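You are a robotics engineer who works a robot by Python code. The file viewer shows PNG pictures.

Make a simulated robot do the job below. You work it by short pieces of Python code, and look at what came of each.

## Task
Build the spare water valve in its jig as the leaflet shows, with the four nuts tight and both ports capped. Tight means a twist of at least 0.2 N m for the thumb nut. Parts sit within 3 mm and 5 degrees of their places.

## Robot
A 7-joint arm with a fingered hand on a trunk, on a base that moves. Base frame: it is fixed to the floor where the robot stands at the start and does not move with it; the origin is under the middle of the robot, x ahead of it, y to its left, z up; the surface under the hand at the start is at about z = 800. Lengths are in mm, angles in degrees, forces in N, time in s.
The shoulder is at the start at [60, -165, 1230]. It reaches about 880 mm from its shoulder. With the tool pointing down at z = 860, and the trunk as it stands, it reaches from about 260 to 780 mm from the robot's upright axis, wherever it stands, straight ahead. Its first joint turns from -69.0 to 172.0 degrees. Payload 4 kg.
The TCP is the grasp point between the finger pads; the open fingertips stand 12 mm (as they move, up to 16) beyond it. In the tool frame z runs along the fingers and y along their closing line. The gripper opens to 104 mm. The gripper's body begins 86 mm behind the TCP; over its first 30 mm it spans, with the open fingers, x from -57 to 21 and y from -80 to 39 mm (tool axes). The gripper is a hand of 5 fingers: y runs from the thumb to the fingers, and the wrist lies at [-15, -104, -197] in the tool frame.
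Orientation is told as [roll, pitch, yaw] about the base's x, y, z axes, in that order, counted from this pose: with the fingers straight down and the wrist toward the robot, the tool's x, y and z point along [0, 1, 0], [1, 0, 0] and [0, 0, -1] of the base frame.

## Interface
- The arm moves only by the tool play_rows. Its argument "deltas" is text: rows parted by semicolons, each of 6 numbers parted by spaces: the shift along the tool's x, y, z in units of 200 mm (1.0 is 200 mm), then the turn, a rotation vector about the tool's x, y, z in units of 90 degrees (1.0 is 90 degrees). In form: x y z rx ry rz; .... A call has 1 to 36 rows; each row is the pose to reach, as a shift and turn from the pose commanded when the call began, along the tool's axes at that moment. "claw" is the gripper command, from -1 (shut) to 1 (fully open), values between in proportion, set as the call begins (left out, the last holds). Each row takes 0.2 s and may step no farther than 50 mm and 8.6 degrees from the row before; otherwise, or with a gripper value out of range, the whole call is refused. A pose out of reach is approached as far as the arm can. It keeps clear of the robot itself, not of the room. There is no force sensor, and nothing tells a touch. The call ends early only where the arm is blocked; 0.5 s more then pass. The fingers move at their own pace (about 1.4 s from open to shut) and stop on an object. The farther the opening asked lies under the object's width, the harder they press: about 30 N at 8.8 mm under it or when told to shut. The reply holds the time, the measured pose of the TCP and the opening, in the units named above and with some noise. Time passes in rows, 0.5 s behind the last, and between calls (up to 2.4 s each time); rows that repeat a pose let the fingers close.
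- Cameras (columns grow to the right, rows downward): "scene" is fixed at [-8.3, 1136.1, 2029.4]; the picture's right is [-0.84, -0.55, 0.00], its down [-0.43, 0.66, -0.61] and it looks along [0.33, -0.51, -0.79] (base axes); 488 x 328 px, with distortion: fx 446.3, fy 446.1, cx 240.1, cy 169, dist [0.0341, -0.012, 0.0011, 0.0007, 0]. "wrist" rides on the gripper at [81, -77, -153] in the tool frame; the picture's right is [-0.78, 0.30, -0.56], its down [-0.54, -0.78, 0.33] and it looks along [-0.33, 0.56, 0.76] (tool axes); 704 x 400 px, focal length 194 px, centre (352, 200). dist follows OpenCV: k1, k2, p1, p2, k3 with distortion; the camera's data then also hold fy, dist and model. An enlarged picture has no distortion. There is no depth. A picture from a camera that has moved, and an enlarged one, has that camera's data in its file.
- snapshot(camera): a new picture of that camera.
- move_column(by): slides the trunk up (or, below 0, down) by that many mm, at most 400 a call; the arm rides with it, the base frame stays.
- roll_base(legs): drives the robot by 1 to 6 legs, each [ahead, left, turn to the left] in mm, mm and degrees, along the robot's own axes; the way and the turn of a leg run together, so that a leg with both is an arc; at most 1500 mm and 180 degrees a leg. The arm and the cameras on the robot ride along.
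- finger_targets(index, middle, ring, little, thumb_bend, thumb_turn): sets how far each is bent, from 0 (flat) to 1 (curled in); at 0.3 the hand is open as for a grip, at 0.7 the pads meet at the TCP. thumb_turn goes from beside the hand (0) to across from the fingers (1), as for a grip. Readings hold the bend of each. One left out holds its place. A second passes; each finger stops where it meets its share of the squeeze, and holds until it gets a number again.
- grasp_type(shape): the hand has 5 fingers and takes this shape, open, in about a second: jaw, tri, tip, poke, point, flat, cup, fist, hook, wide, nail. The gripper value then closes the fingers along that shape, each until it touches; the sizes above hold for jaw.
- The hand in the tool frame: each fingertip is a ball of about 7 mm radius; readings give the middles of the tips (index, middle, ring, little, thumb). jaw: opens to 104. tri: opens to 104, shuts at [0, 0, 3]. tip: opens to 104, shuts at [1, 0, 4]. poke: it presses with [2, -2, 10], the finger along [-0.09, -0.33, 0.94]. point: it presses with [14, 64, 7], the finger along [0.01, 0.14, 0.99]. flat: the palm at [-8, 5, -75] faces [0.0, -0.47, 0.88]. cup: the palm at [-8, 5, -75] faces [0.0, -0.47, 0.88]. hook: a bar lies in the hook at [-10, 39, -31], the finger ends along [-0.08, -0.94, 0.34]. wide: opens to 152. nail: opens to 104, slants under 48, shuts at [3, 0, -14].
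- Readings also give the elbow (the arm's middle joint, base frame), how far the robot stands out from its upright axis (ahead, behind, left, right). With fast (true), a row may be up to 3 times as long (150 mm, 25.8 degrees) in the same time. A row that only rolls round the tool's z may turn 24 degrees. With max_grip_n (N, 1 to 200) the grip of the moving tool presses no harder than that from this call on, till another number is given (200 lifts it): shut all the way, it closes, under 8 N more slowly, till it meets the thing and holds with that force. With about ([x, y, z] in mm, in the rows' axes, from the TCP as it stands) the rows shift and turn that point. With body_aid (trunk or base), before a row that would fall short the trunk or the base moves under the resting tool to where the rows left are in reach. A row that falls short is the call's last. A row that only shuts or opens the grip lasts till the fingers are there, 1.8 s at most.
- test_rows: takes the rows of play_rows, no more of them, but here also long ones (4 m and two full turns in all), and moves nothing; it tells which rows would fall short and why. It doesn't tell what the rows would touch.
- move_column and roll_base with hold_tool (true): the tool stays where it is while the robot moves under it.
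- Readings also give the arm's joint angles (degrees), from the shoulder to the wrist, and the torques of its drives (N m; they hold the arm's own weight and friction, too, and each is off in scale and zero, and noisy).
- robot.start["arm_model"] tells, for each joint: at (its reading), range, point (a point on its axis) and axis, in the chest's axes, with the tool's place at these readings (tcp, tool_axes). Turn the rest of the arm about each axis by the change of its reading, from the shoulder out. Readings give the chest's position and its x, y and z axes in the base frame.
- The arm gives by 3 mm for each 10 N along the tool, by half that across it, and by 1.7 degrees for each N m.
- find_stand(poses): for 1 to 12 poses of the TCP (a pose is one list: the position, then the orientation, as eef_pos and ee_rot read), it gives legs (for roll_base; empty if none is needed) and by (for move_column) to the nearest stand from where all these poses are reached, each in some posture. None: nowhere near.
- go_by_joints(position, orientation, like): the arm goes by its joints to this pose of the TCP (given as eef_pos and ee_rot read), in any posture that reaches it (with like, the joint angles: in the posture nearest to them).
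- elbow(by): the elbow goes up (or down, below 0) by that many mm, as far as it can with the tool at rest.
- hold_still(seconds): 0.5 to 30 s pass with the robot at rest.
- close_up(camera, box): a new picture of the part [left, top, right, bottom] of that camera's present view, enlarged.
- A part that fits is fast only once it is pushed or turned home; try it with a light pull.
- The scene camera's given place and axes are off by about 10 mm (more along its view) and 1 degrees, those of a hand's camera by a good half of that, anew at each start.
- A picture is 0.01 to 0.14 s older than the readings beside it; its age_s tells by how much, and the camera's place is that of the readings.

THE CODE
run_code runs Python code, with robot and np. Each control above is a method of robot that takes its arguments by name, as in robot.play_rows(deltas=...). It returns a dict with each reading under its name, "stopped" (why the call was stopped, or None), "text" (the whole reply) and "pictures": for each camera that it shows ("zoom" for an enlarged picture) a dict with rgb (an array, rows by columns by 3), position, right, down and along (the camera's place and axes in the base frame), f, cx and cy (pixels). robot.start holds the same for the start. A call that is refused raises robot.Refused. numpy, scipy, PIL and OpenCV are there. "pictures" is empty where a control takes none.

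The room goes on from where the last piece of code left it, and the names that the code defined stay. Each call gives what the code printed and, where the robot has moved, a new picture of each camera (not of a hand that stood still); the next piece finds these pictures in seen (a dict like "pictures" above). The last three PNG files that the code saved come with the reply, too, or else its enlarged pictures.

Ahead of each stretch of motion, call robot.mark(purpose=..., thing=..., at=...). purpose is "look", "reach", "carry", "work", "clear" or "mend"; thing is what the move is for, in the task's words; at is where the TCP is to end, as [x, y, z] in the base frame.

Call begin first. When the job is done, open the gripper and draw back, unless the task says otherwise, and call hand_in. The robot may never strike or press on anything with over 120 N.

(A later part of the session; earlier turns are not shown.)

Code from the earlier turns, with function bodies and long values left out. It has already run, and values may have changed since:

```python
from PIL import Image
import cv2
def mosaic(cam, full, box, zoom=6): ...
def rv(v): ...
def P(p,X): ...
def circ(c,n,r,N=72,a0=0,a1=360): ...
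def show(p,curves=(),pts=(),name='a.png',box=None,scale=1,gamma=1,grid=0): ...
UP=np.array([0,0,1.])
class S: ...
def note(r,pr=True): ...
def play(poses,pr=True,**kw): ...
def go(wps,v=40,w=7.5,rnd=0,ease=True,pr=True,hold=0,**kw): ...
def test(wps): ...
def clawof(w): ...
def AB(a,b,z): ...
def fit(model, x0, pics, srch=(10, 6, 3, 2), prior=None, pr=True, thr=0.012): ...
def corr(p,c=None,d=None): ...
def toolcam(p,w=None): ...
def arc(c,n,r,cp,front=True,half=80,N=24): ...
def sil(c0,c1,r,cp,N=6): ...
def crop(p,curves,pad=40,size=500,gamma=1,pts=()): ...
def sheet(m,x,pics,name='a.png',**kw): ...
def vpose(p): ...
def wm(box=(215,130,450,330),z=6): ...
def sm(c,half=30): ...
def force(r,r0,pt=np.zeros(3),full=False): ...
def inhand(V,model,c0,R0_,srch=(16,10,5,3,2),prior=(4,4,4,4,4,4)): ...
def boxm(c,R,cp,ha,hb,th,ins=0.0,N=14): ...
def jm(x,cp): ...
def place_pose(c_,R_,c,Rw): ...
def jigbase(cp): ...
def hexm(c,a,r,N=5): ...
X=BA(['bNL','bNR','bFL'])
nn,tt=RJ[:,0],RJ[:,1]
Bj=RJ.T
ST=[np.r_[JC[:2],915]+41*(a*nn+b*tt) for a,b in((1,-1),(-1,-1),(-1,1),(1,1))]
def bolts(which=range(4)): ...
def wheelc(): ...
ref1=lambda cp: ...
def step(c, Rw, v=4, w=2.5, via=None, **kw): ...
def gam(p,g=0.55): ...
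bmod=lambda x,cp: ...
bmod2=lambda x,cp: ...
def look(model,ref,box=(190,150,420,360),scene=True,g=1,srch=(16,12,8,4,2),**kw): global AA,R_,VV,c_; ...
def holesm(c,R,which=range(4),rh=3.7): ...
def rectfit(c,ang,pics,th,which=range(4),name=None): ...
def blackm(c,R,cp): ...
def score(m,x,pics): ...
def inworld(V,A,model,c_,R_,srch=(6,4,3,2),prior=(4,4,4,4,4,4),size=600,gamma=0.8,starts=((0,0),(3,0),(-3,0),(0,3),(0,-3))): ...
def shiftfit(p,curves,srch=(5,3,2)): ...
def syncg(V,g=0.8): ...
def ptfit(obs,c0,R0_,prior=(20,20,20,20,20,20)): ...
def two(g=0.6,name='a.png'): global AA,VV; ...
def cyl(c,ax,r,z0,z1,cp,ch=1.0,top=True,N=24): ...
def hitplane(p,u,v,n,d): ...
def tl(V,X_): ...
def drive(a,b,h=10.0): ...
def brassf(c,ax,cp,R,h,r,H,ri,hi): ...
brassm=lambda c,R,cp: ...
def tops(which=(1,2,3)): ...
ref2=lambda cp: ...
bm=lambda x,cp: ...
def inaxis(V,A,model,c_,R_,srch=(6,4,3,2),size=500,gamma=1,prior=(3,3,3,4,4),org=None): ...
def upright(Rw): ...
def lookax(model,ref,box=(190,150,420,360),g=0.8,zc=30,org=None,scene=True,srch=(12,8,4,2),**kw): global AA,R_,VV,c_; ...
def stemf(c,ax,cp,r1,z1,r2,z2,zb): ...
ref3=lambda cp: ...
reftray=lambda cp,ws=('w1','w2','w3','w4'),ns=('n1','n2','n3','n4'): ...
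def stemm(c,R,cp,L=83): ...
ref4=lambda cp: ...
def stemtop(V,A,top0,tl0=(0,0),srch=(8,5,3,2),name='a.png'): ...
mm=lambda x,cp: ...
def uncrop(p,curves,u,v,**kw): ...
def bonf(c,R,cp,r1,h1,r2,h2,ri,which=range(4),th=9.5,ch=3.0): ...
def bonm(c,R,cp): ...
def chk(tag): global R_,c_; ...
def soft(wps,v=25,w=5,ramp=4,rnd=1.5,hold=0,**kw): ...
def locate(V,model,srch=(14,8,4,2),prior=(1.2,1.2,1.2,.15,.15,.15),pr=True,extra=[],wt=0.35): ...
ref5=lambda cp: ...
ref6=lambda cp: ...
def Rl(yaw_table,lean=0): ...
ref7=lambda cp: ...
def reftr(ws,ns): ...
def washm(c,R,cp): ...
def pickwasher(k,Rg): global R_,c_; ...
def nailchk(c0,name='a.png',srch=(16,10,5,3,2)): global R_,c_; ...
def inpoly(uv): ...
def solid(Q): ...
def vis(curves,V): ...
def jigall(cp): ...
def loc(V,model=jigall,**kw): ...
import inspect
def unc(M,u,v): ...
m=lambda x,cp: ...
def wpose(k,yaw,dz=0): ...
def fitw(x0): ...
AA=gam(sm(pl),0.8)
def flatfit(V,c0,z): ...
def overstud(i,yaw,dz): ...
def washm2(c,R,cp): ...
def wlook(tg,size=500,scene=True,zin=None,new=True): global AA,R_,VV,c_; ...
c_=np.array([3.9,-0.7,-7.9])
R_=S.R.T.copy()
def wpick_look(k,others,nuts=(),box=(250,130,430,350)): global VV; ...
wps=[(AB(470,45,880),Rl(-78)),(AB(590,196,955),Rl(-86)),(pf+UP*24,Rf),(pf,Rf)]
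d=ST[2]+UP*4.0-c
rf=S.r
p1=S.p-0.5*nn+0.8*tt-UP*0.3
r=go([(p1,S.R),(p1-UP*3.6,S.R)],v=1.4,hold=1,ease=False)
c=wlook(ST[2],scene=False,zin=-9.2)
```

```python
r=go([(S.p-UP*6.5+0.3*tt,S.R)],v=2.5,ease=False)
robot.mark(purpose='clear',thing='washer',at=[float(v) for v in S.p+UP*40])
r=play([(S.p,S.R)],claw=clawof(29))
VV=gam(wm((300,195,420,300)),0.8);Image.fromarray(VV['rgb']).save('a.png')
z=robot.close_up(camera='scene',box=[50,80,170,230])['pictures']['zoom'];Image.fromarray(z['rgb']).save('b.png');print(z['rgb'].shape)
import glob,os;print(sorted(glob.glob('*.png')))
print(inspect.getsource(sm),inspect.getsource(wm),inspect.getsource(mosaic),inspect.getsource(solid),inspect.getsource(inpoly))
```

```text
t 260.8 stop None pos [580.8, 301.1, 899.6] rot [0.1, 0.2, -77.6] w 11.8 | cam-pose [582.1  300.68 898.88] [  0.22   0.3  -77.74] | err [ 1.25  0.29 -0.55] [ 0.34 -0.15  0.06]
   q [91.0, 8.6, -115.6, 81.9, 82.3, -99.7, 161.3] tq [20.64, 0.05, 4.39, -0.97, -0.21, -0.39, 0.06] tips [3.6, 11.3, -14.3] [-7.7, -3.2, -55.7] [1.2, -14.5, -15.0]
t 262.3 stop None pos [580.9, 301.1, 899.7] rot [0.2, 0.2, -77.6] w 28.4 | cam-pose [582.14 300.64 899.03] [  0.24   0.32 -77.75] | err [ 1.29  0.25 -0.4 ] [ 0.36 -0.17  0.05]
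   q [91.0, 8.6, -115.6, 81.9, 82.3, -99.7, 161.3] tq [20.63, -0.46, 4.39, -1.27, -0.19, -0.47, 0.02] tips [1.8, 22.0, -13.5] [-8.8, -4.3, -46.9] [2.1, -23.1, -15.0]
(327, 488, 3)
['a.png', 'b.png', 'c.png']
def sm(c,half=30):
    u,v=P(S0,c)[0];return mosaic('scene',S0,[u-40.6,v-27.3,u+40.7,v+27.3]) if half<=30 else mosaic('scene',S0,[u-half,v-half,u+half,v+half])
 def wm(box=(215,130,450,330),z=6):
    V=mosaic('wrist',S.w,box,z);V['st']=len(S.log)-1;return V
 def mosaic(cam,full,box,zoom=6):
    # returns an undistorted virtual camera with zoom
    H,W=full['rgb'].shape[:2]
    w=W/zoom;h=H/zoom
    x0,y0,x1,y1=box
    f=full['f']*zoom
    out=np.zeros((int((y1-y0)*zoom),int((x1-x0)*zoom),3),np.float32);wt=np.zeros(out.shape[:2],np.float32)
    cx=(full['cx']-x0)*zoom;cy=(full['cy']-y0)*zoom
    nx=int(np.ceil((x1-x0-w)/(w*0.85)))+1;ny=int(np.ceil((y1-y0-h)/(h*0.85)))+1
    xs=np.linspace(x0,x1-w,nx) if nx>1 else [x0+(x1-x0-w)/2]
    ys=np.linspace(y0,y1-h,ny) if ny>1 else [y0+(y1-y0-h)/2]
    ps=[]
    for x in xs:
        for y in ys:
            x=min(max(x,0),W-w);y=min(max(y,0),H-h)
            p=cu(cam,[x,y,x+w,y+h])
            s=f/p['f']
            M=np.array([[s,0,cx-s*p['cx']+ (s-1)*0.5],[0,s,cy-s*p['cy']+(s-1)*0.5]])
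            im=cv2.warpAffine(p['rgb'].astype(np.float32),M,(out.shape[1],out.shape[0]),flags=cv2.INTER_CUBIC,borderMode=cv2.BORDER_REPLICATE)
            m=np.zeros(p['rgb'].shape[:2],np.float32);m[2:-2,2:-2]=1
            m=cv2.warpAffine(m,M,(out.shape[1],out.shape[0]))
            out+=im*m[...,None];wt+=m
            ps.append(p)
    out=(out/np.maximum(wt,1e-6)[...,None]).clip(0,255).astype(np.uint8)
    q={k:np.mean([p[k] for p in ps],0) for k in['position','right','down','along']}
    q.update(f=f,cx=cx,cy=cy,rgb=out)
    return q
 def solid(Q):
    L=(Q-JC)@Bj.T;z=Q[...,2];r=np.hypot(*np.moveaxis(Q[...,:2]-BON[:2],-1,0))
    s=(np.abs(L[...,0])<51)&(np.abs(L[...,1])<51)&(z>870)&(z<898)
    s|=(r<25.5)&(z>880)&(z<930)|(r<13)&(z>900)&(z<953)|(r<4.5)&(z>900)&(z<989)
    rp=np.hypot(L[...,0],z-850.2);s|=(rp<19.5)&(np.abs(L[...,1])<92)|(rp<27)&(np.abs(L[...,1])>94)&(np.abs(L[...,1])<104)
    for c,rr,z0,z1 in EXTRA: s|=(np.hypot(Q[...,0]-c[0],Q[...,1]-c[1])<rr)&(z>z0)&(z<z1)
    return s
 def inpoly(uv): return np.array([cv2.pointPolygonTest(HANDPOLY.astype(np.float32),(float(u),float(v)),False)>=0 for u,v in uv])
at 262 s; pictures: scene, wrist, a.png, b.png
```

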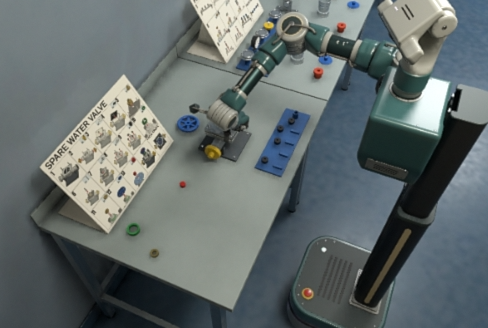

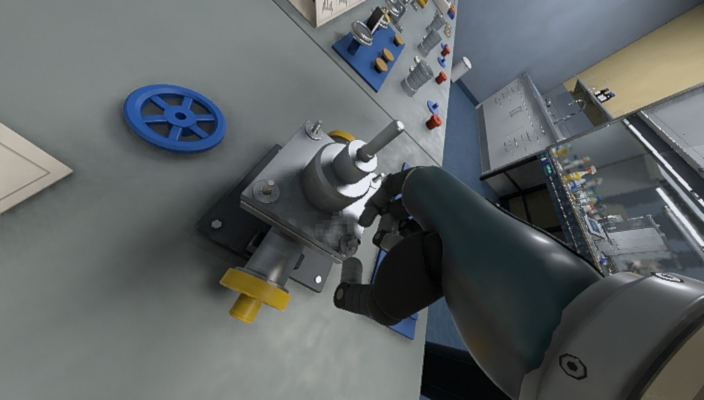

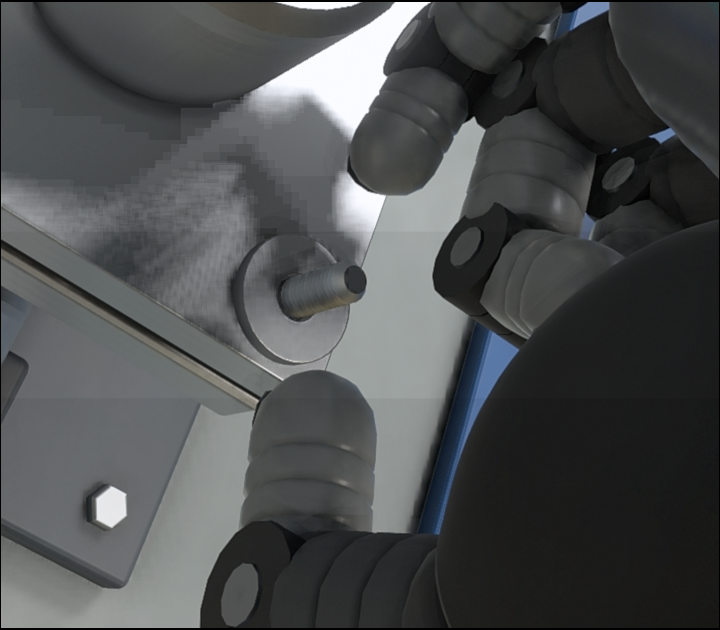

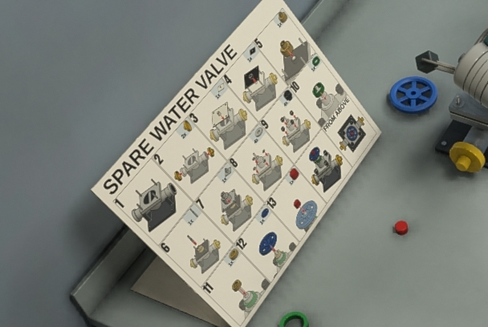

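```python
TP=np.array([-0.5,-0.5,-3.0])   # nut top centre in the tool frame (tri grip)
def npose(k,yaw,lean=0,dz=0):
    R=Rl(yaw,lean);mid=X[k]-UP*6.4;return (mid-R@np.array([TP[0],TP[1],3.4])+UP*dz,R)
pg,Rg=npose('n3',-22)
robot.mark(purpose='reach',thing='thumb nut',at=[float(v) for v in pg])
wps=[(S.p+UP*32,S.R),(AB(570,160,932),Rl(-66)),(pg+UP*55,Rl(-26))]
test(wps+[(pg,Rg)])
r=soft(wps,v=34,w=7.5,ramp=2,rnd=1.0)
r=robot.grasp_type(shape='tri');note(r)
r=go([(pg+UP*24,Rg)],v=9,hold=1,claw=clawof(42),max_grip_n=200)
VV=gam(wm((230,150,430,330)),0.7);show(VV,[circ(X[k],UP,3.25,24) for k in('n1','n2','n3','n4')],name='b.png',scale=0.8)
print([(k,P(S.w,X[k]).round(0)) for k in('n1','n2','n3','n4')])
```

```text
every row is in reach

t 265.5 stop None pos [468.2, 176.6, 880.1] rot [-0.2, 0.1, -15.6] w 28.4 | cam-pose [469.23 178.26 879.16] [  0.03   0.14 -15.72] | err [ 1.33  1.41 -1.  ] [0.07 0.13 0.08]
   q [89.0, 43.9, -124.9, 135.1, 32.1, -88.9, 129.5] tq [14.8, -0.66, 3.8, 1.36, -0.37, -0.29, 0.07] tips [1.8, 22.0, -13.5] [-8.8, -4.3, -46.9] [2.1, -23.1, -15.0]
t 266.4 stop None pos [468.3, 176.2, 880.1] rot [-0.2, 0.1, -15.7] w 96.0 | cam-pose [469.25 177.8  879.21] [  0.07   0.14 -15.78] | err [ 1.36  0.96 -0.95] [0.11 0.12 0.02]
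   q [89.0, 43.9, -124.9, 135.1, 32.1, -88.9, 129.5] tq [14.58, -0.64, 3.77, 1.69, -0.43, -0.28, 0.04] tips [8.7, 58.1, 2.7] [-8.7, 53.0, 3.8] [0.2, -57.9, 1.7]
t 268.2 stop None pos [468.3, 176.0, 850.3] rot [0.2, 0.0, -11.6] w 41.2 | cam-pose [469.95 176.75 851.38] [  0.37   0.15 -11.96] | err [ 2.05 -0.09  2.21] [ 0.39  0.07 -0.16]
   q [82.9, 45.5, -124.9, 132.3, 24.4, -85.4, 125.9] tq [14.05, 0.77, 3.64, 2.36, -0.45, -0.19, 0.04] tips [8.0, 27.6, 4.5] [-8.6, 27.8, 4.2] [-0.3, -27.7, 1.6]
[('n1', array([[417., 268.]])), ('n2', array([[384., 245.]])), ('n3', array([[339., 252.]])), ('n4', array([[224., 229.]]))]
at 268 s; pictures: scene, wrist, b.png
```

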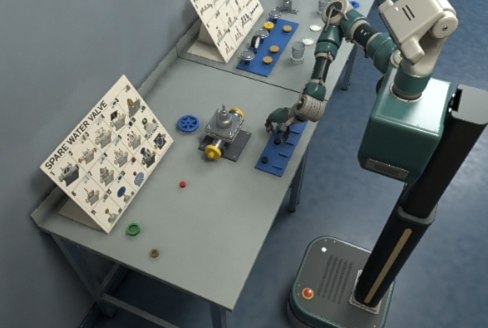

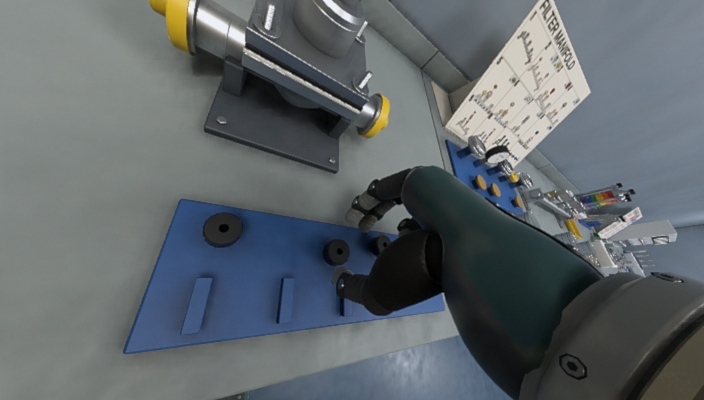

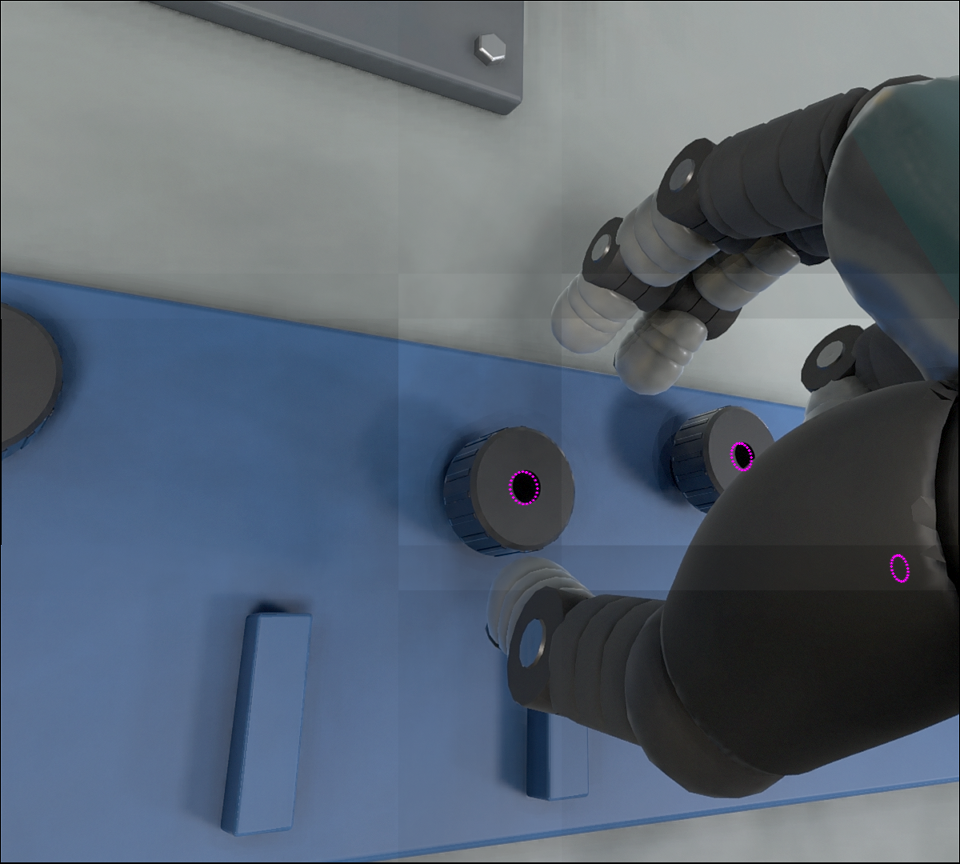

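```python
VV=gam(wm((190,150,430,330)),0.6)
cv=[circ(X[k],UP,3.25,24) for k in('n2','n3','n4')]+bolts([1]);locate(VV,lambda cp:cv,srch=(12,6,3,2),prior=(2,2,1.0,.15,.15,.15))
ph,Rh=vpose(VV);print('nut in tool',Rh.T@(X['n3']-ph),'arm err',Bj@(ph-S.p))
def nutm_(c,ez,cp,d):
    rt,rk,ch,hk=d
    return [circ(c,ez,3.25,24),circ(c,ez,rt,48),arc(c-ez*ch,ez,rk,cp,True,80,24),arc(c-ez*hk,ez,rk,cp,True,75,24)]+sil(c-ez*ch,c-ez*hk,rk,cp,8)
ND=np.array([11.8,13.2,1.4,13.0])
def mm(y,cp): return nutm_(X['n3'],UP,cp,y)
y=fit(mm,ND,[VV],srch=(6,4,3,2),thr=0.006)
y2=fit(lambda y,cp:nutm_(X['n4'],UP,cp,y),ND,[VV],srch=(6,4,3,2),thr=0.006)
Image.fromarray(np.hstack([crop(VV,mm(y,corr(VV)['position']),size=600,pad=15),crop(VV,nutm_(X['n4'],UP,corr(VV)['position'],y2),size=600,pad=15)])).save('a.png')
```

```text
locate [-0.11  0.1  -1.05  0.01  0.03  0.07] med 0.32 n 77
nut in tool [-1.06 -2.33 22.16] arm err [ 1.92 -0.33  1.16]
fit [11.53 12.54  1.02 13.08] med 0.26 n 105
fit [11.72 13.03 -2.41  9.69] med 0.4 n 65
at 268 s; pictures: a.png
```

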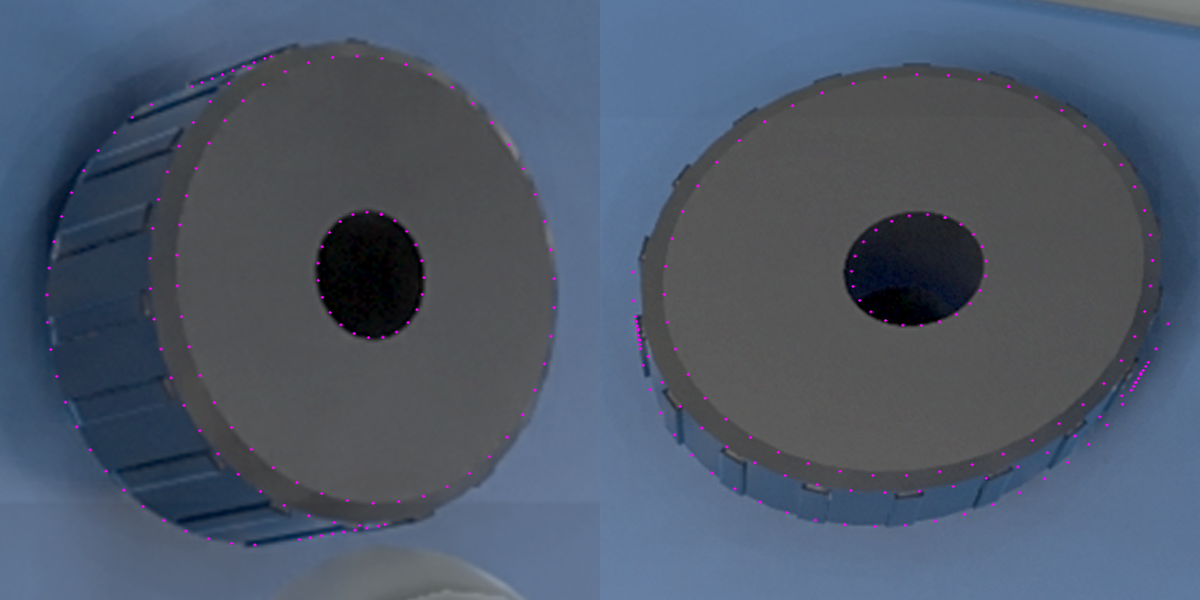

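```python
ND=np.array([11.55,12.55,1.0,13.1])
def nutm(c,R,cp): return nutm_(c,R[:,2],cp,ND)
syncg(VV,0.8)
r=go([(pg+UP*8,Rg),(pg,Rg)],v=8,hold=1)
def npick_look(k,others,box=(190,150,430,330),bl=[]):
    global VV
    VV=gam(wm(box),0.6)
    cv=[circ(X[j],UP,3.25,24) for j in [k]+others]+[arc(X[k],UP,11.55,corr(VV)['position'],True,50,16)]+bolts(bl);locate(VV,lambda cp:cv,srch=(16,10,6,3,2),prior=(2,2,1.0,.15,.15,.15))
    ph,Rh=vpose(VV);print('nut in tool',Rh.T@(X[k]-ph),'arm err',Bj@(ph-S.p));show(VV,cv,name='b.png',scale=0.6);return ph,Rh
ph,Rh=npick_look('n3',['n4'],bl=[1])
```

```text
t 269.6 stop None pos [466.8, 178.0, 825.7] rot [-0.2, -0.3, -11.3] w 40.6 | cam-pose [466.83 177.16 825.47] [  0.07  -0.13 -11.52] | err [-1.07  0.32  0.31] [ 0.04 -0.14  0.28]
   q [79.3, 44.0, -125.7, 129.6, 20.8, -84.8, 126.9] tq [13.67, 0.98, 3.61, 2.51, -0.48, -0.21, 0.04] tips [8.0, 27.6, 4.5] [-8.6, 27.8, 4.2] [-0.3, -29.7, 3.5]
locate [ 0.18  0.04 -0.3  -0.01 -0.    0.02] med 0.18 n 50
nut in tool [-0.67  0.45 -2.99] arm err [-0.81  0.51  0.01]
at 270 s; pictures: scene, wrist, b.png
```

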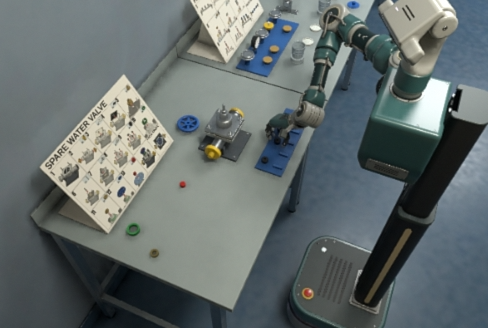

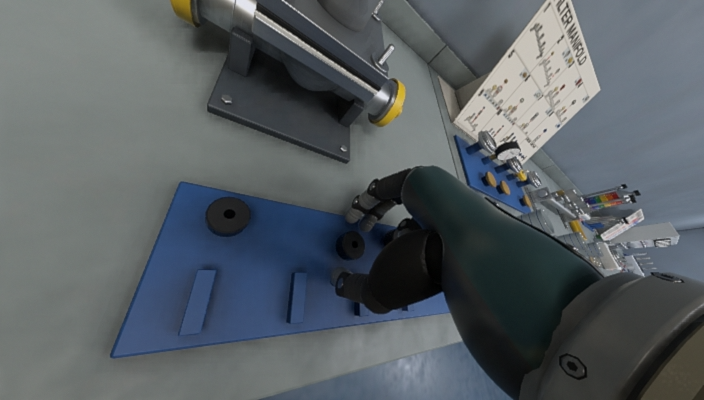

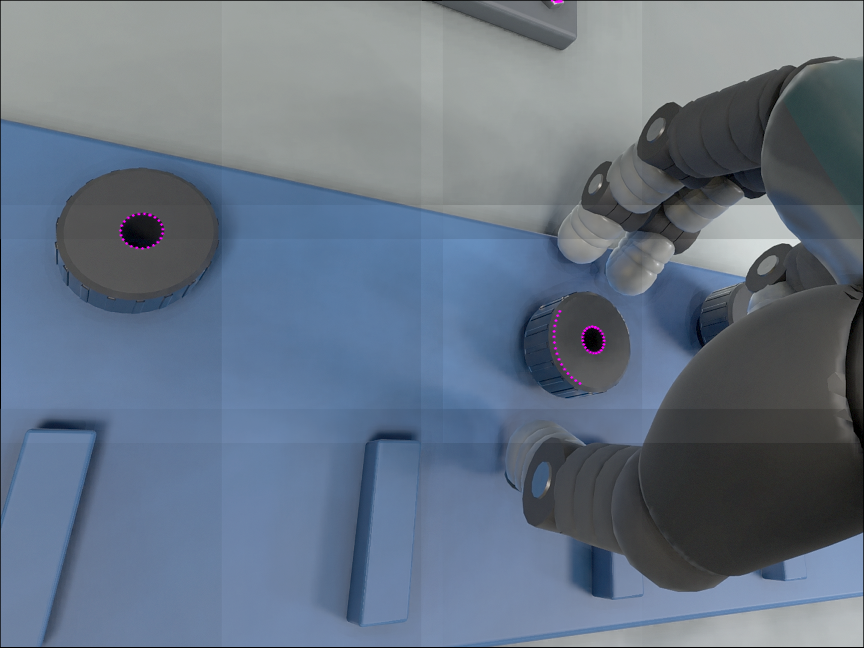

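```python
p1=S.p.copy()
r=play([(p1,S.R)]*3,claw=-1,max_grip_n=15)
def nutchk(c0,R0_=None):
    global c_,R_,VV
    VV=gam(wm((300,195,420,300)),0.6)
    c_,R_=inhand(VV,nutm,c0,S.R.T if R0_ is None else R0_,prior=(2,2,0.3,8,8,.01),srch=(14,8,5,3,2));print('in hand',c_,'tilt',np.degrees(Bj@S.R@R_[:,2])[:2])
    Image.fromarray(inhand.im).save('a.png')
if r['gripper_width']>15:
    robot.mark(purpose='carry',thing='thumb nut',at=[float(v) for v in ST[1]+UP*15])
    r=play([(p1+UP*z,S.R) for z in (4,12,22,30)])
nutchk(np.array([-0.6,1.0,-3.0]))
```

```text
t 271.7 stop None pos [466.7, 177.9, 825.8] rot [-0.2, -0.3, -11.3] w 16.2 | cam-pose [466.7  177.08 825.55] [  0.08  -0.12 -11.53] | err [-1.2   0.24  0.39] [ 0.05 -0.13  0.27]
   q [79.3, 44.1, -125.7, 129.6, 20.8, -84.8, 127.0] tq [13.99, 0.18, 3.67, 2.39, -0.45, -0.22, 0.04] tips [8.6, 13.7, 4.1] [-8.7, 14.7, 3.9] [-0.2, -17.8, 2.8]
t 273.0 stop None pos [466.2, 175.5, 853.9] rot [-0.2, -0.3, -11.3] w 16.1 | cam-pose [467.04 177.63 853.95] [  0.14  -0.11 -11.45] | err [-0.86  0.79 -1.21] [ 0.12 -0.14  0.35]
   q [83.4, 45.6, -124.8, 133.4, 24.6, -86.4, 125.5] tq [14.16, 0.5, 3.87, 2.32, -0.42, -0.24, 0.03] tips [6.9, 13.2, 4.0] [-8.7, 14.7, 3.9] [-0.2, -17.8, 2.8]
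fit [-2.34 -0.41 -3.12 -2.2   0.06 -0.  ] med 0.44 n 81
in hand [-2.34 -0.41 -3.12] tilt [-2.06  0.77]
at 273 s; pictures: scene, wrist, a.png
```

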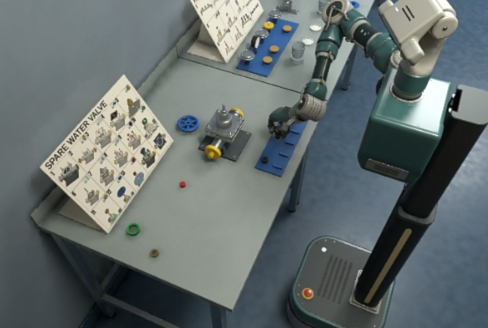

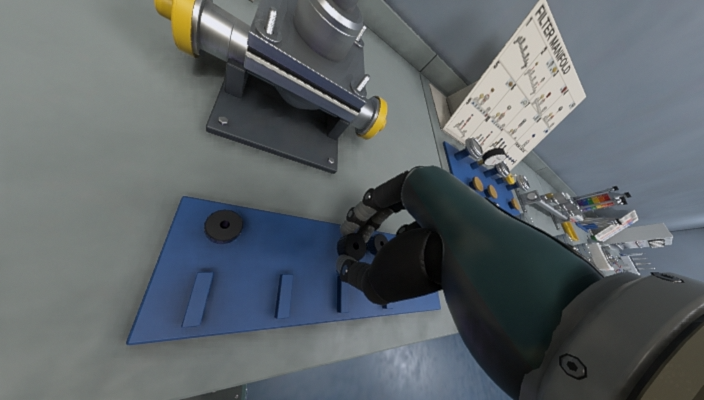

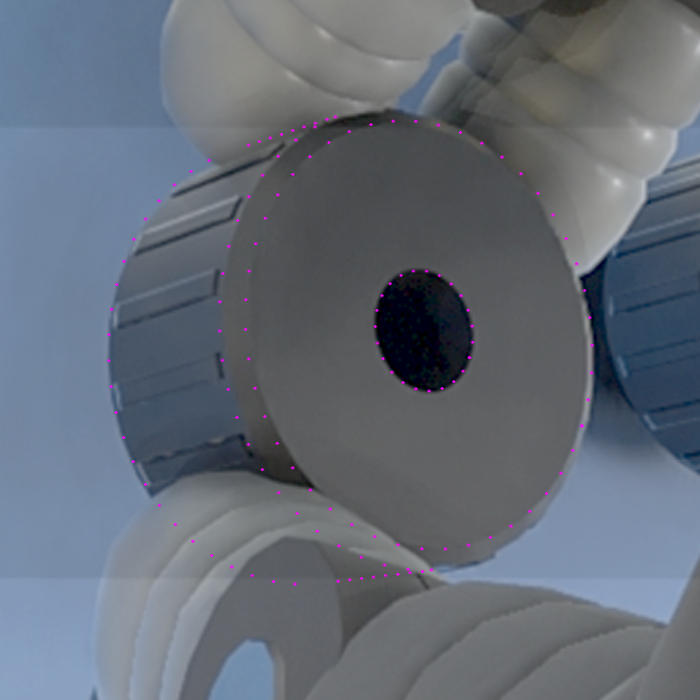

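```python
M_=crop.M.copy();T_=toolcam(VV)
def tofull(q,uv): return (np.array(uv,float)-[q['cx'],q['cy']])/q['f']*194.3+[352,200]
THUMB=tofull(VV,[unc(M_,*u) for u in [(60,700),(95,540),(140,485),(190,462),(250,462),(320,480),(445,560),(520,580),(700,600),(700,700)]])
def addmask(V,poly):
    m=np.ones(V['rgb'].shape[:2],np.uint8);uv=(poly-[352,200])/194.3*V['f']+[V['cx'],V['cy']];cv2.fillPoly(m,[uv.astype(np.int32)],0);V['mask']=m;return V
NH=22.6
def nutm2(c,R,cp):
    ez=R[:,2];d=(cp-c)/np.linalg.norm(cp-c)
    return [circ(c,ez,3.25,24),arc(c,ez,11.55,cp,True,90,24),arc(c-ez*0.4,ez,11.9,cp,False,70,24),arc(c-ez*1.0,ez,12.5,cp,True,70,20),arc(c-ez*13.1,ez,12.6,cp,True,75,24)]+sil(c-ez*1.0,c-ez*13.1,12.7,cp,8)
def nlook(i,scene=True,zin=None,new=True,size=500,box=(190,110,430,350)):
    global c_,R_,VV,AA
    tg=ST[i]
    if new:
        VV=gam(wm(box),0.65);AA=gam(sm(tg+UP*8),0.65)
        cv=loc(VV);show(VV,cv+[circ(tg,UP,1.85,16)],name='b.png',scale=0.6);addmask(VV,THUMB)
    p,R=vpose(VV);res=[];pics=[VV,AA] if scene else [VV]
    cp=corr(VV)['position'];c00=p+R@c_
    if zin is not None:
        u=c00-cp;c00=cp+u*((zin-(R.T@(cp-p))[2])/(R.T@u)[2])
    for dt in ((0,0),(3,0),(-3,0),(0,3),(0,-3)):
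      for dz in ((0,1.5,-1.5) if zin is None else (0,)):
        Ra=rv([dt[0],dt[1],0])@R@R_;c0=c00+UP*dz
        m=lambda x,cp:nutm2(x[:3],rv([x[3],x[4],0])@Ra,cp)
        x=fit(m,np.r_[c0,0,0],pics,srch=(9,5,3,2),prior=(2,2,2 if zin is None else 0.05,8,8),pr=False,thr=0.008);res.append((score(m,x,pics),x,Ra))
    sc,x,Ra=max(res,key=lambda r:r[0]);Rw=rv([x[3],x[4],0])@Ra;c=x[:3];ez=Rw[:,2]
    m=lambda x,cp:nutm2(c,Rw,cp)+[circ(tg,UP,1.85,16),arc(c-ez*NH,ez,8,cp,True,80,16)]+sil(tg-UP*13,tg-UP*1,3,cp,12)
    sheet(m,x,[VV,AA],'a.png',size=size,pad=15)
    c_=R.T@(c-p);R_=R.T@Rw
    print('score',round(sc,2),'top',Bj@(c-tg),'bottom',Bj@(c-NH*ez-tg),'tilt',np.degrees(Bj@ez)[:2],'in hand',c_,'arm err',Bj@(p-S.p));return c,Rw
addmask(VV,THUMB)
c_,R_=inhand(VV,nutm2,c_,S.R.T,prior=(2,2,0.3,8,8,.01),srch=(8,5,3,2));print('in hand',c_,'tilt',np.degrees(Bj@S.R@R_[:,2])[:2])
pf,Rf=overstud(1,-14,NH+8)
wps=[(AB(520,95,905),Rl(-20)),(AB(600,106,965),Rl(-14)),(pf+UP*12,Rf),(pf,Rf)]
r=soft(wps,v=28,w=7.5,ramp=3,rnd=1.2,hold=1)
c,Rw=nlook(1)
```

```text
fit [-2.41 -0.39 -3.11  0.7  -0.65  0.  ] med 0.19 n 67
in hand [-2.41 -0.39 -3.11] tilt [0.89 0.35]
t 275.7 stop None pos [597.1, 226.7, 940.7] rot [-0.1, -0.1, -3.4] w 16.1 | cam-pose [597.58 229.17 941.25] [ 0.15 -0.12 -3.54] | err [-2.48  4.1  -1.24] [ 0.14 -0.13  0.26]
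   q [96.1, 41.5, -114.7, 115.8, 45.4, -72.4, 100.9] tq [17.26, -1.15, 5.37, -0.15, -0.59, 0.01, 0.08] tips [8.0, 11.8, 4.3] [-8.7, 14.7, 3.9] [-0.2, -17.8, 2.8]
locate [ 0.54 -1.15 -0.5  -0.08 -0.04  0.03] med 0.26 n 177
score 0.34 top [-1.54  3.31 29.03] bottom [-1.92  3.14  6.43] tilt [0.96 0.43] in hand [-2.38 -0.56 -3.28] arm err [-1.38  3.25 -1.75]
at 276 s; pictures: scene, wrist, b.png, a.png
```

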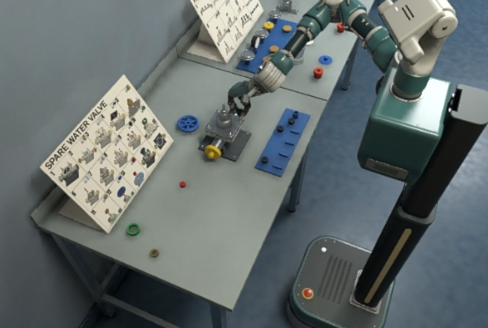

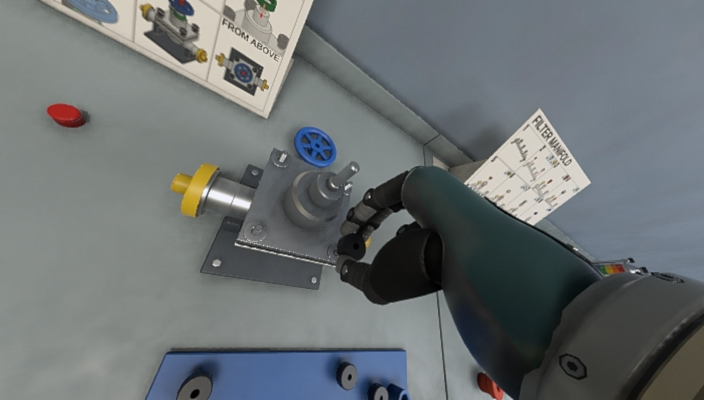

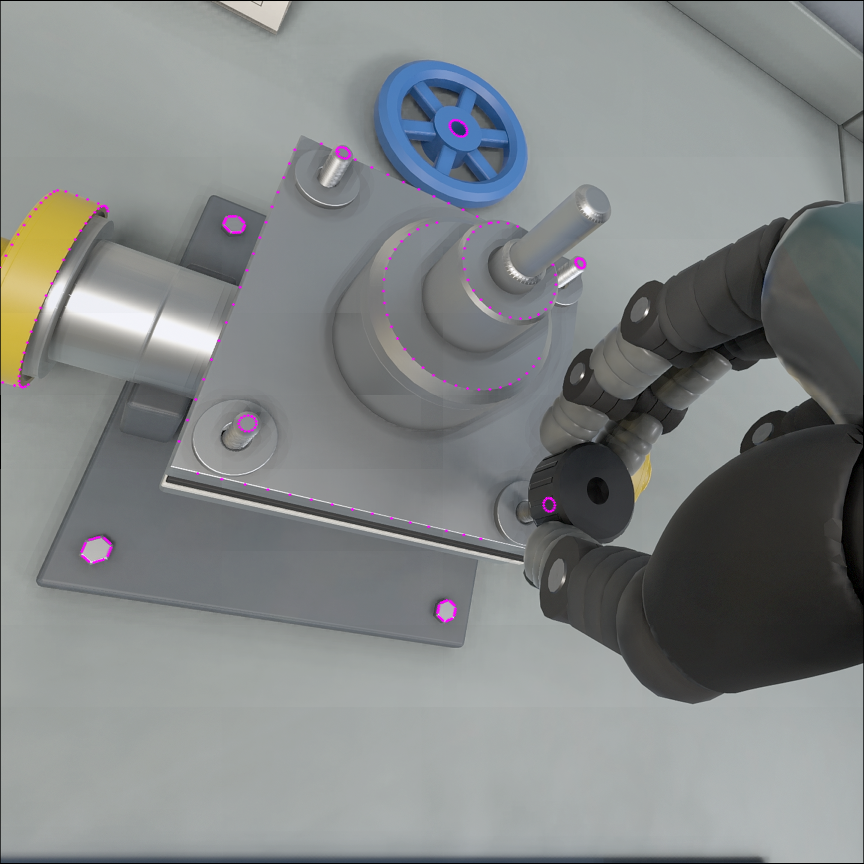

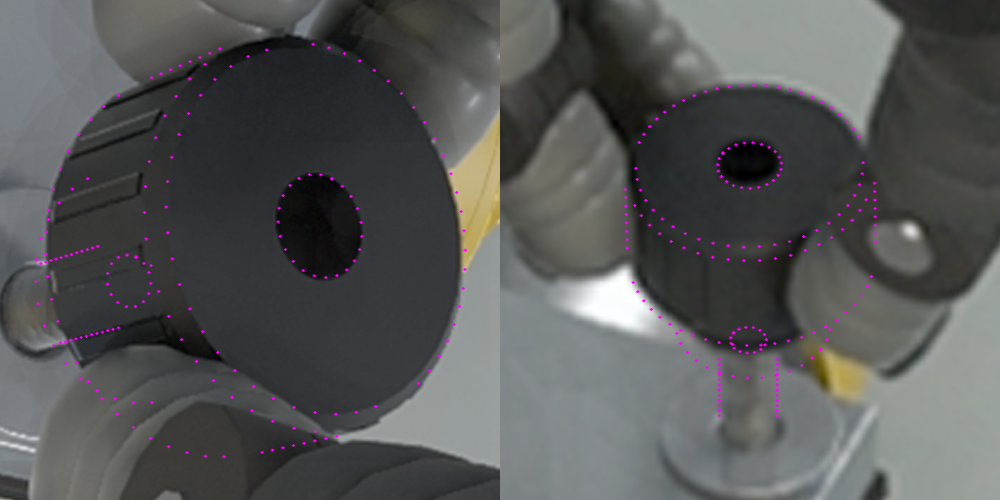

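```python
A2=gam(sm((X['n3']+X['n4'])/2-UP*10),0.7)
def rect(V,org,ex,ez,w,h,sc=4):
    u,v=np.meshgrid(np.arange(w*sc)/sc,np.arange(h*sc)/sc);Q=org+u[...,None]*ex-v[...,None]*ez
    uv=P(V,Q.reshape(-1,3)).reshape(h*sc,w*sc,2).astype(np.float32);return cv2.remap(V['rgb'],uv[...,0],uv[...,1],cv2.INTER_CUBIC)
Image.fromarray(cv2.resize(A2['rgb'],None,fx=2.4,fy=2.4,interpolation=cv2.INTER_CUBIC)).save('a.png')
A3=gam(sm(ST[1]+UP*10),0.5);Image.fromarray(crop(A3,[circ(ST[1]+UP*10,UP,22,8)],size=800,pad=20)).save('b.png')
z=robot.close_up(camera='scene',box=[95,120,155,160])['pictures']['zoom'];Image.fromarray(cv2.resize(z['rgb'],None,fx=2.4,fy=2.4,interpolation=cv2.INTER_CUBIC)).save('c.png')
```

```text
at 276 s; pictures: a.png, b.png, c.png
```

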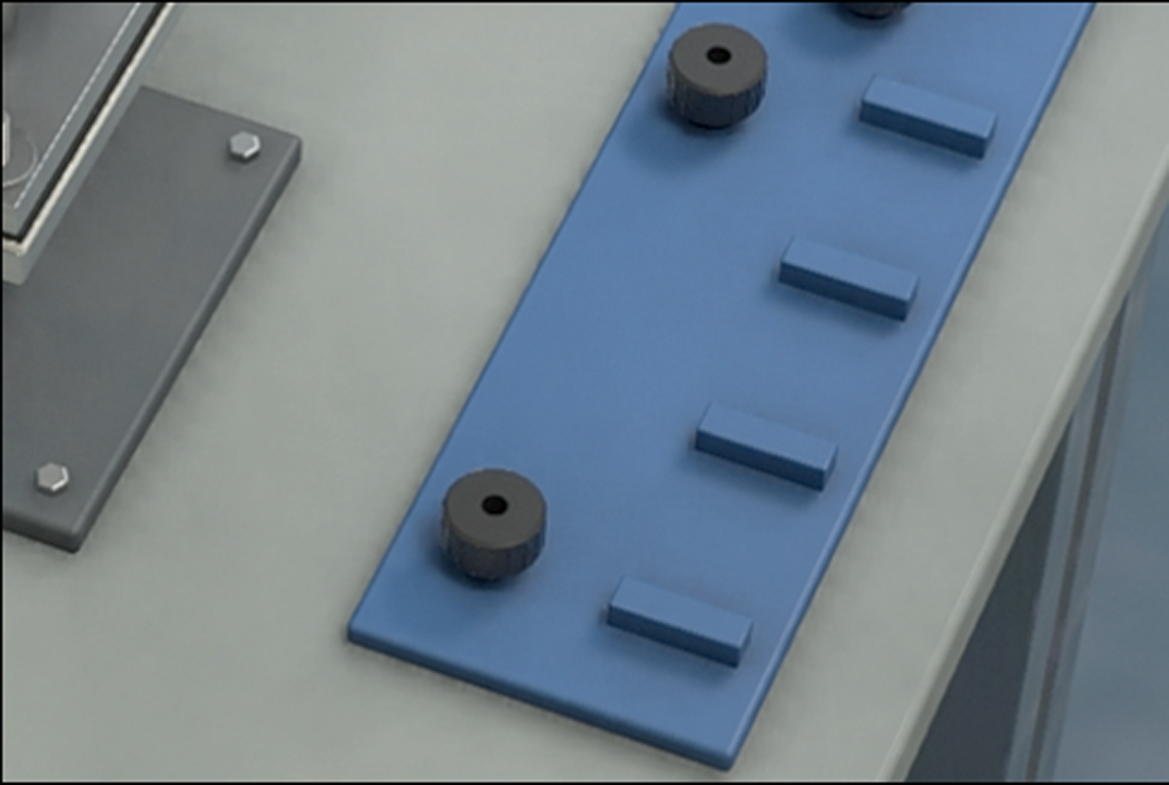

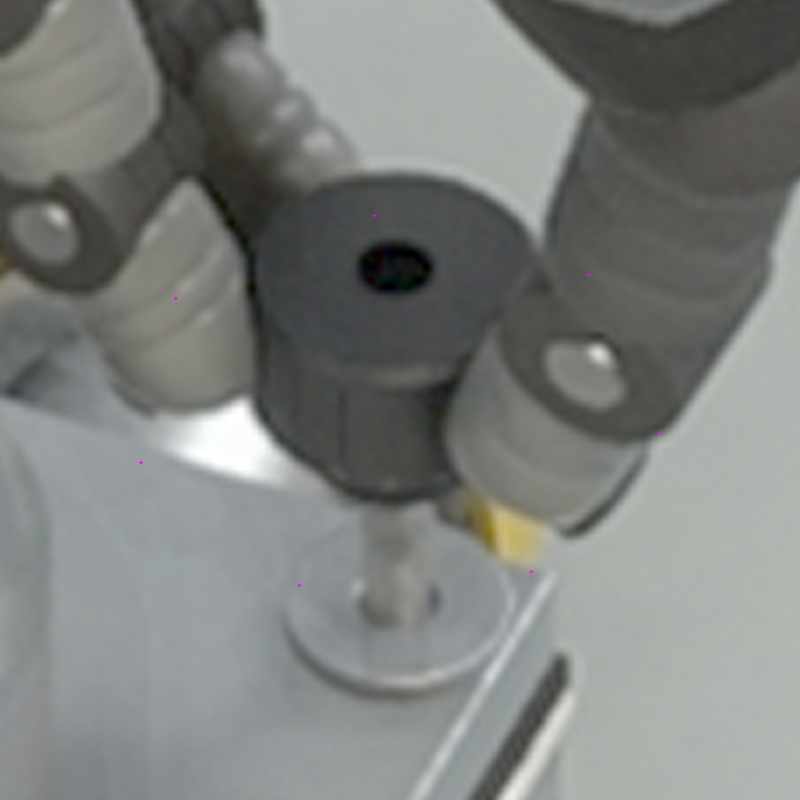

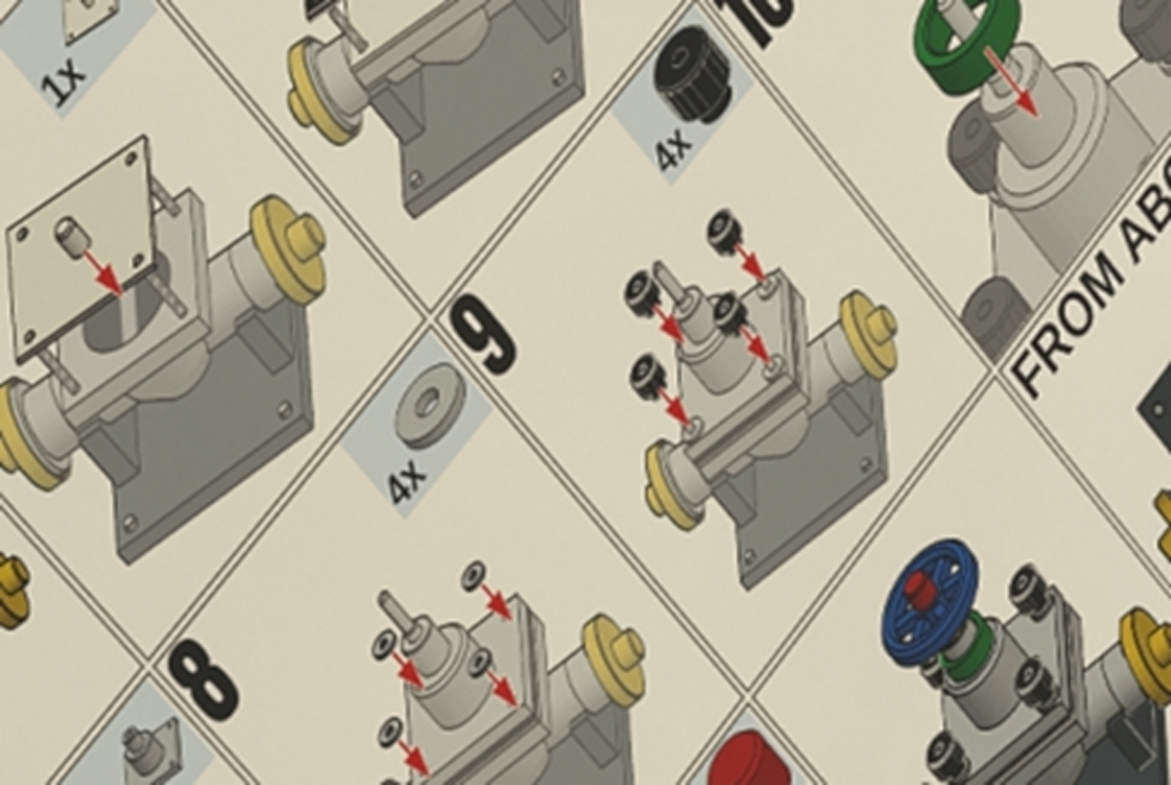

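```python
NH=20.0
d=ST[1]+UP*2.0-(c-NH*Rw[:,2]);d[:2]*=0.85
r=go([(S.p+d*[1,1,0.5],S.R),(S.p+d,S.R)],v=3.2,hold=1,ease=False)
c,Rw=nlook(1)
```

```text
t 276.8 stop None pos [599.1, 223.4, 933.4] rot [-0.1, -0.1, -3.4] w 16.1 | cam-pose [600.17 224.87 932.95] [ 0.15 -0.05 -3.56] | err [-1.93  2.17 -2.52] [ 0.15 -0.06  0.24]
   q [95.2, 41.8, -115.0, 115.2, 44.5, -71.6, 100.6] tq [18.08, -1.41, 5.48, -0.61, -0.47, 0.13, 0.0] tips [8.0, 11.8, 4.3] [-8.7, 14.7, 3.9] [-0.2, -17.8, 2.8]
locate [ 0.8  -0.66  0.58 -0.07 -0.09  0.06] med 0.32 n 179
score 0.37 top [ 0.5  -0.9  21.86] bottom [-0.01 -0.82  1.86] tilt [ 1.44 -0.25] in hand [-2.37 -0.66 -3.33] arm err [-0.85  1.69 -1.93]
at 277 s; pictures: scene, wrist, b.png, a.png
```

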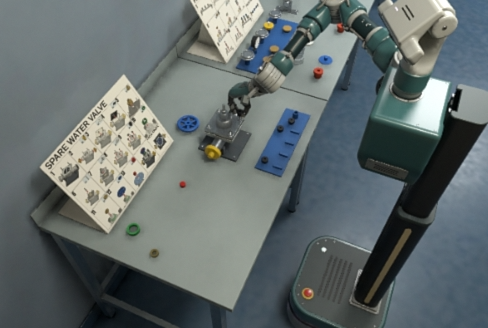

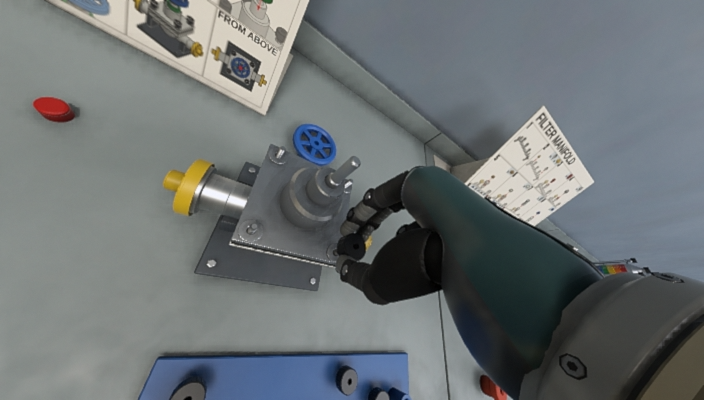

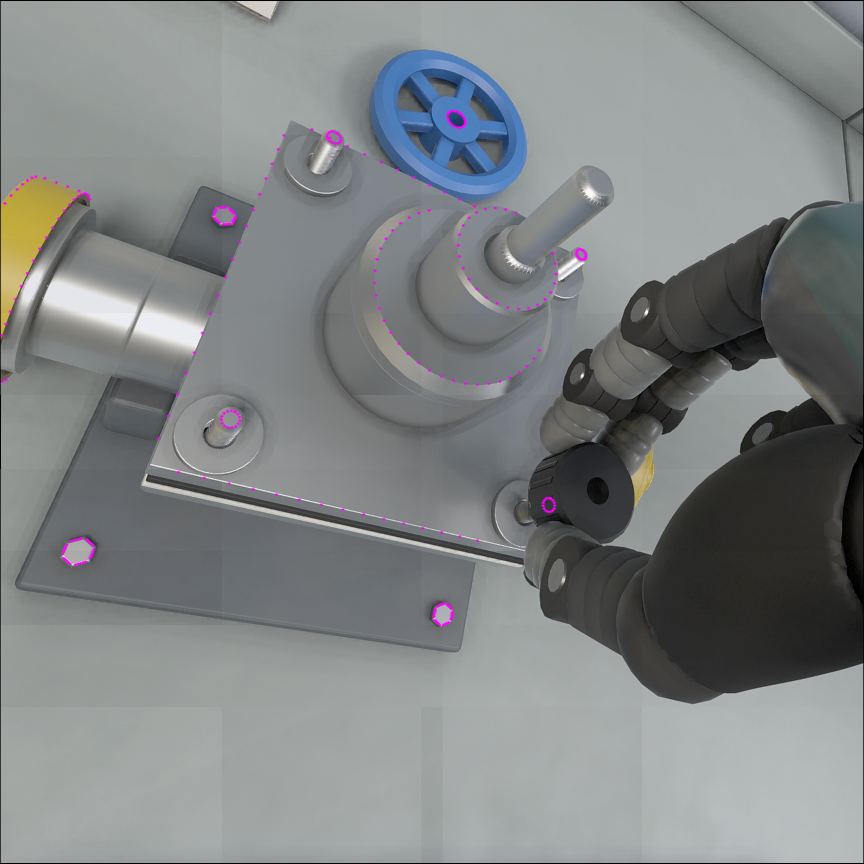

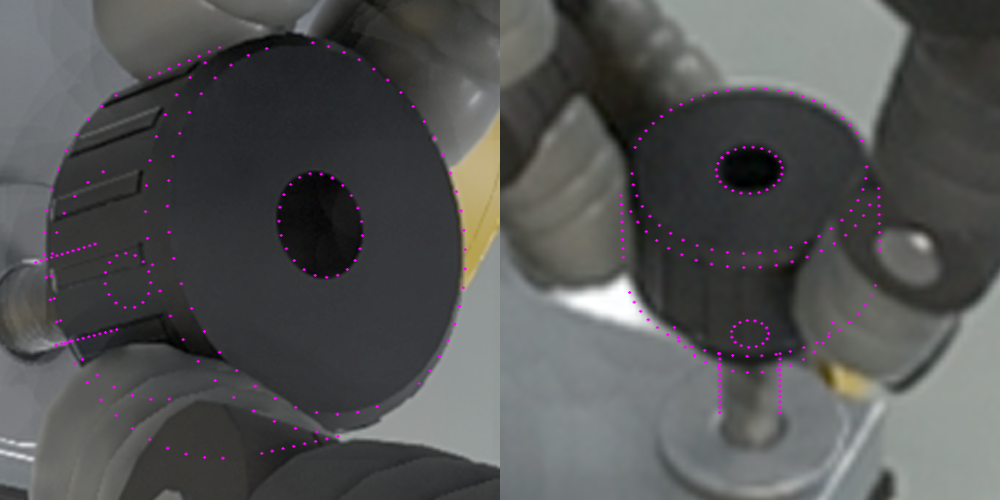

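```python
rf=S.r
p1=S.p+0.6*tt-UP*0.5
r=go([(p1,S.R),(p1-UP*6,S.R)],v=1.5,hold=1,ease=False);print(Bj@force(r,rf))
c,Rw=nlook(1)
```

```text
t 278.1 stop None pos [599.1, 225.5, 928.1] rot [0.0, -0.1, -3.4] w 15.4 | cam-pose [599.12 224.78 930.14] [ 0.03 -0.13 -3.59] | err [-2.88  1.48  1.17] [ 0.02 -0.13  0.21]
   q [94.5, 41.7, -115.2, 115.0, 43.6, -71.4, 101.1] tq [17.18, -0.54, 5.32, -0.5, -0.56, 0.11, 0.05] tips [9.4, 11.6, 4.5] [-8.7, 14.7, 3.9] [-0.2, -17.8, 2.8]
[ 0.59 -0.05 -0.77]
locate [ 1.06 -0.2  -2.08 -0.01 -0.03  0.07] med 0.34 n 178
score 0.33 top [ 0.04  0.15 16.23] bottom [-0.62 -0.   -3.76] tilt [1.91 0.43] in hand [-1.78 -0.53 -3.18] arm err [-1.57  1.58 -0.9 ]
at 278 s; pictures: scene, wrist, b.png, a.png
```

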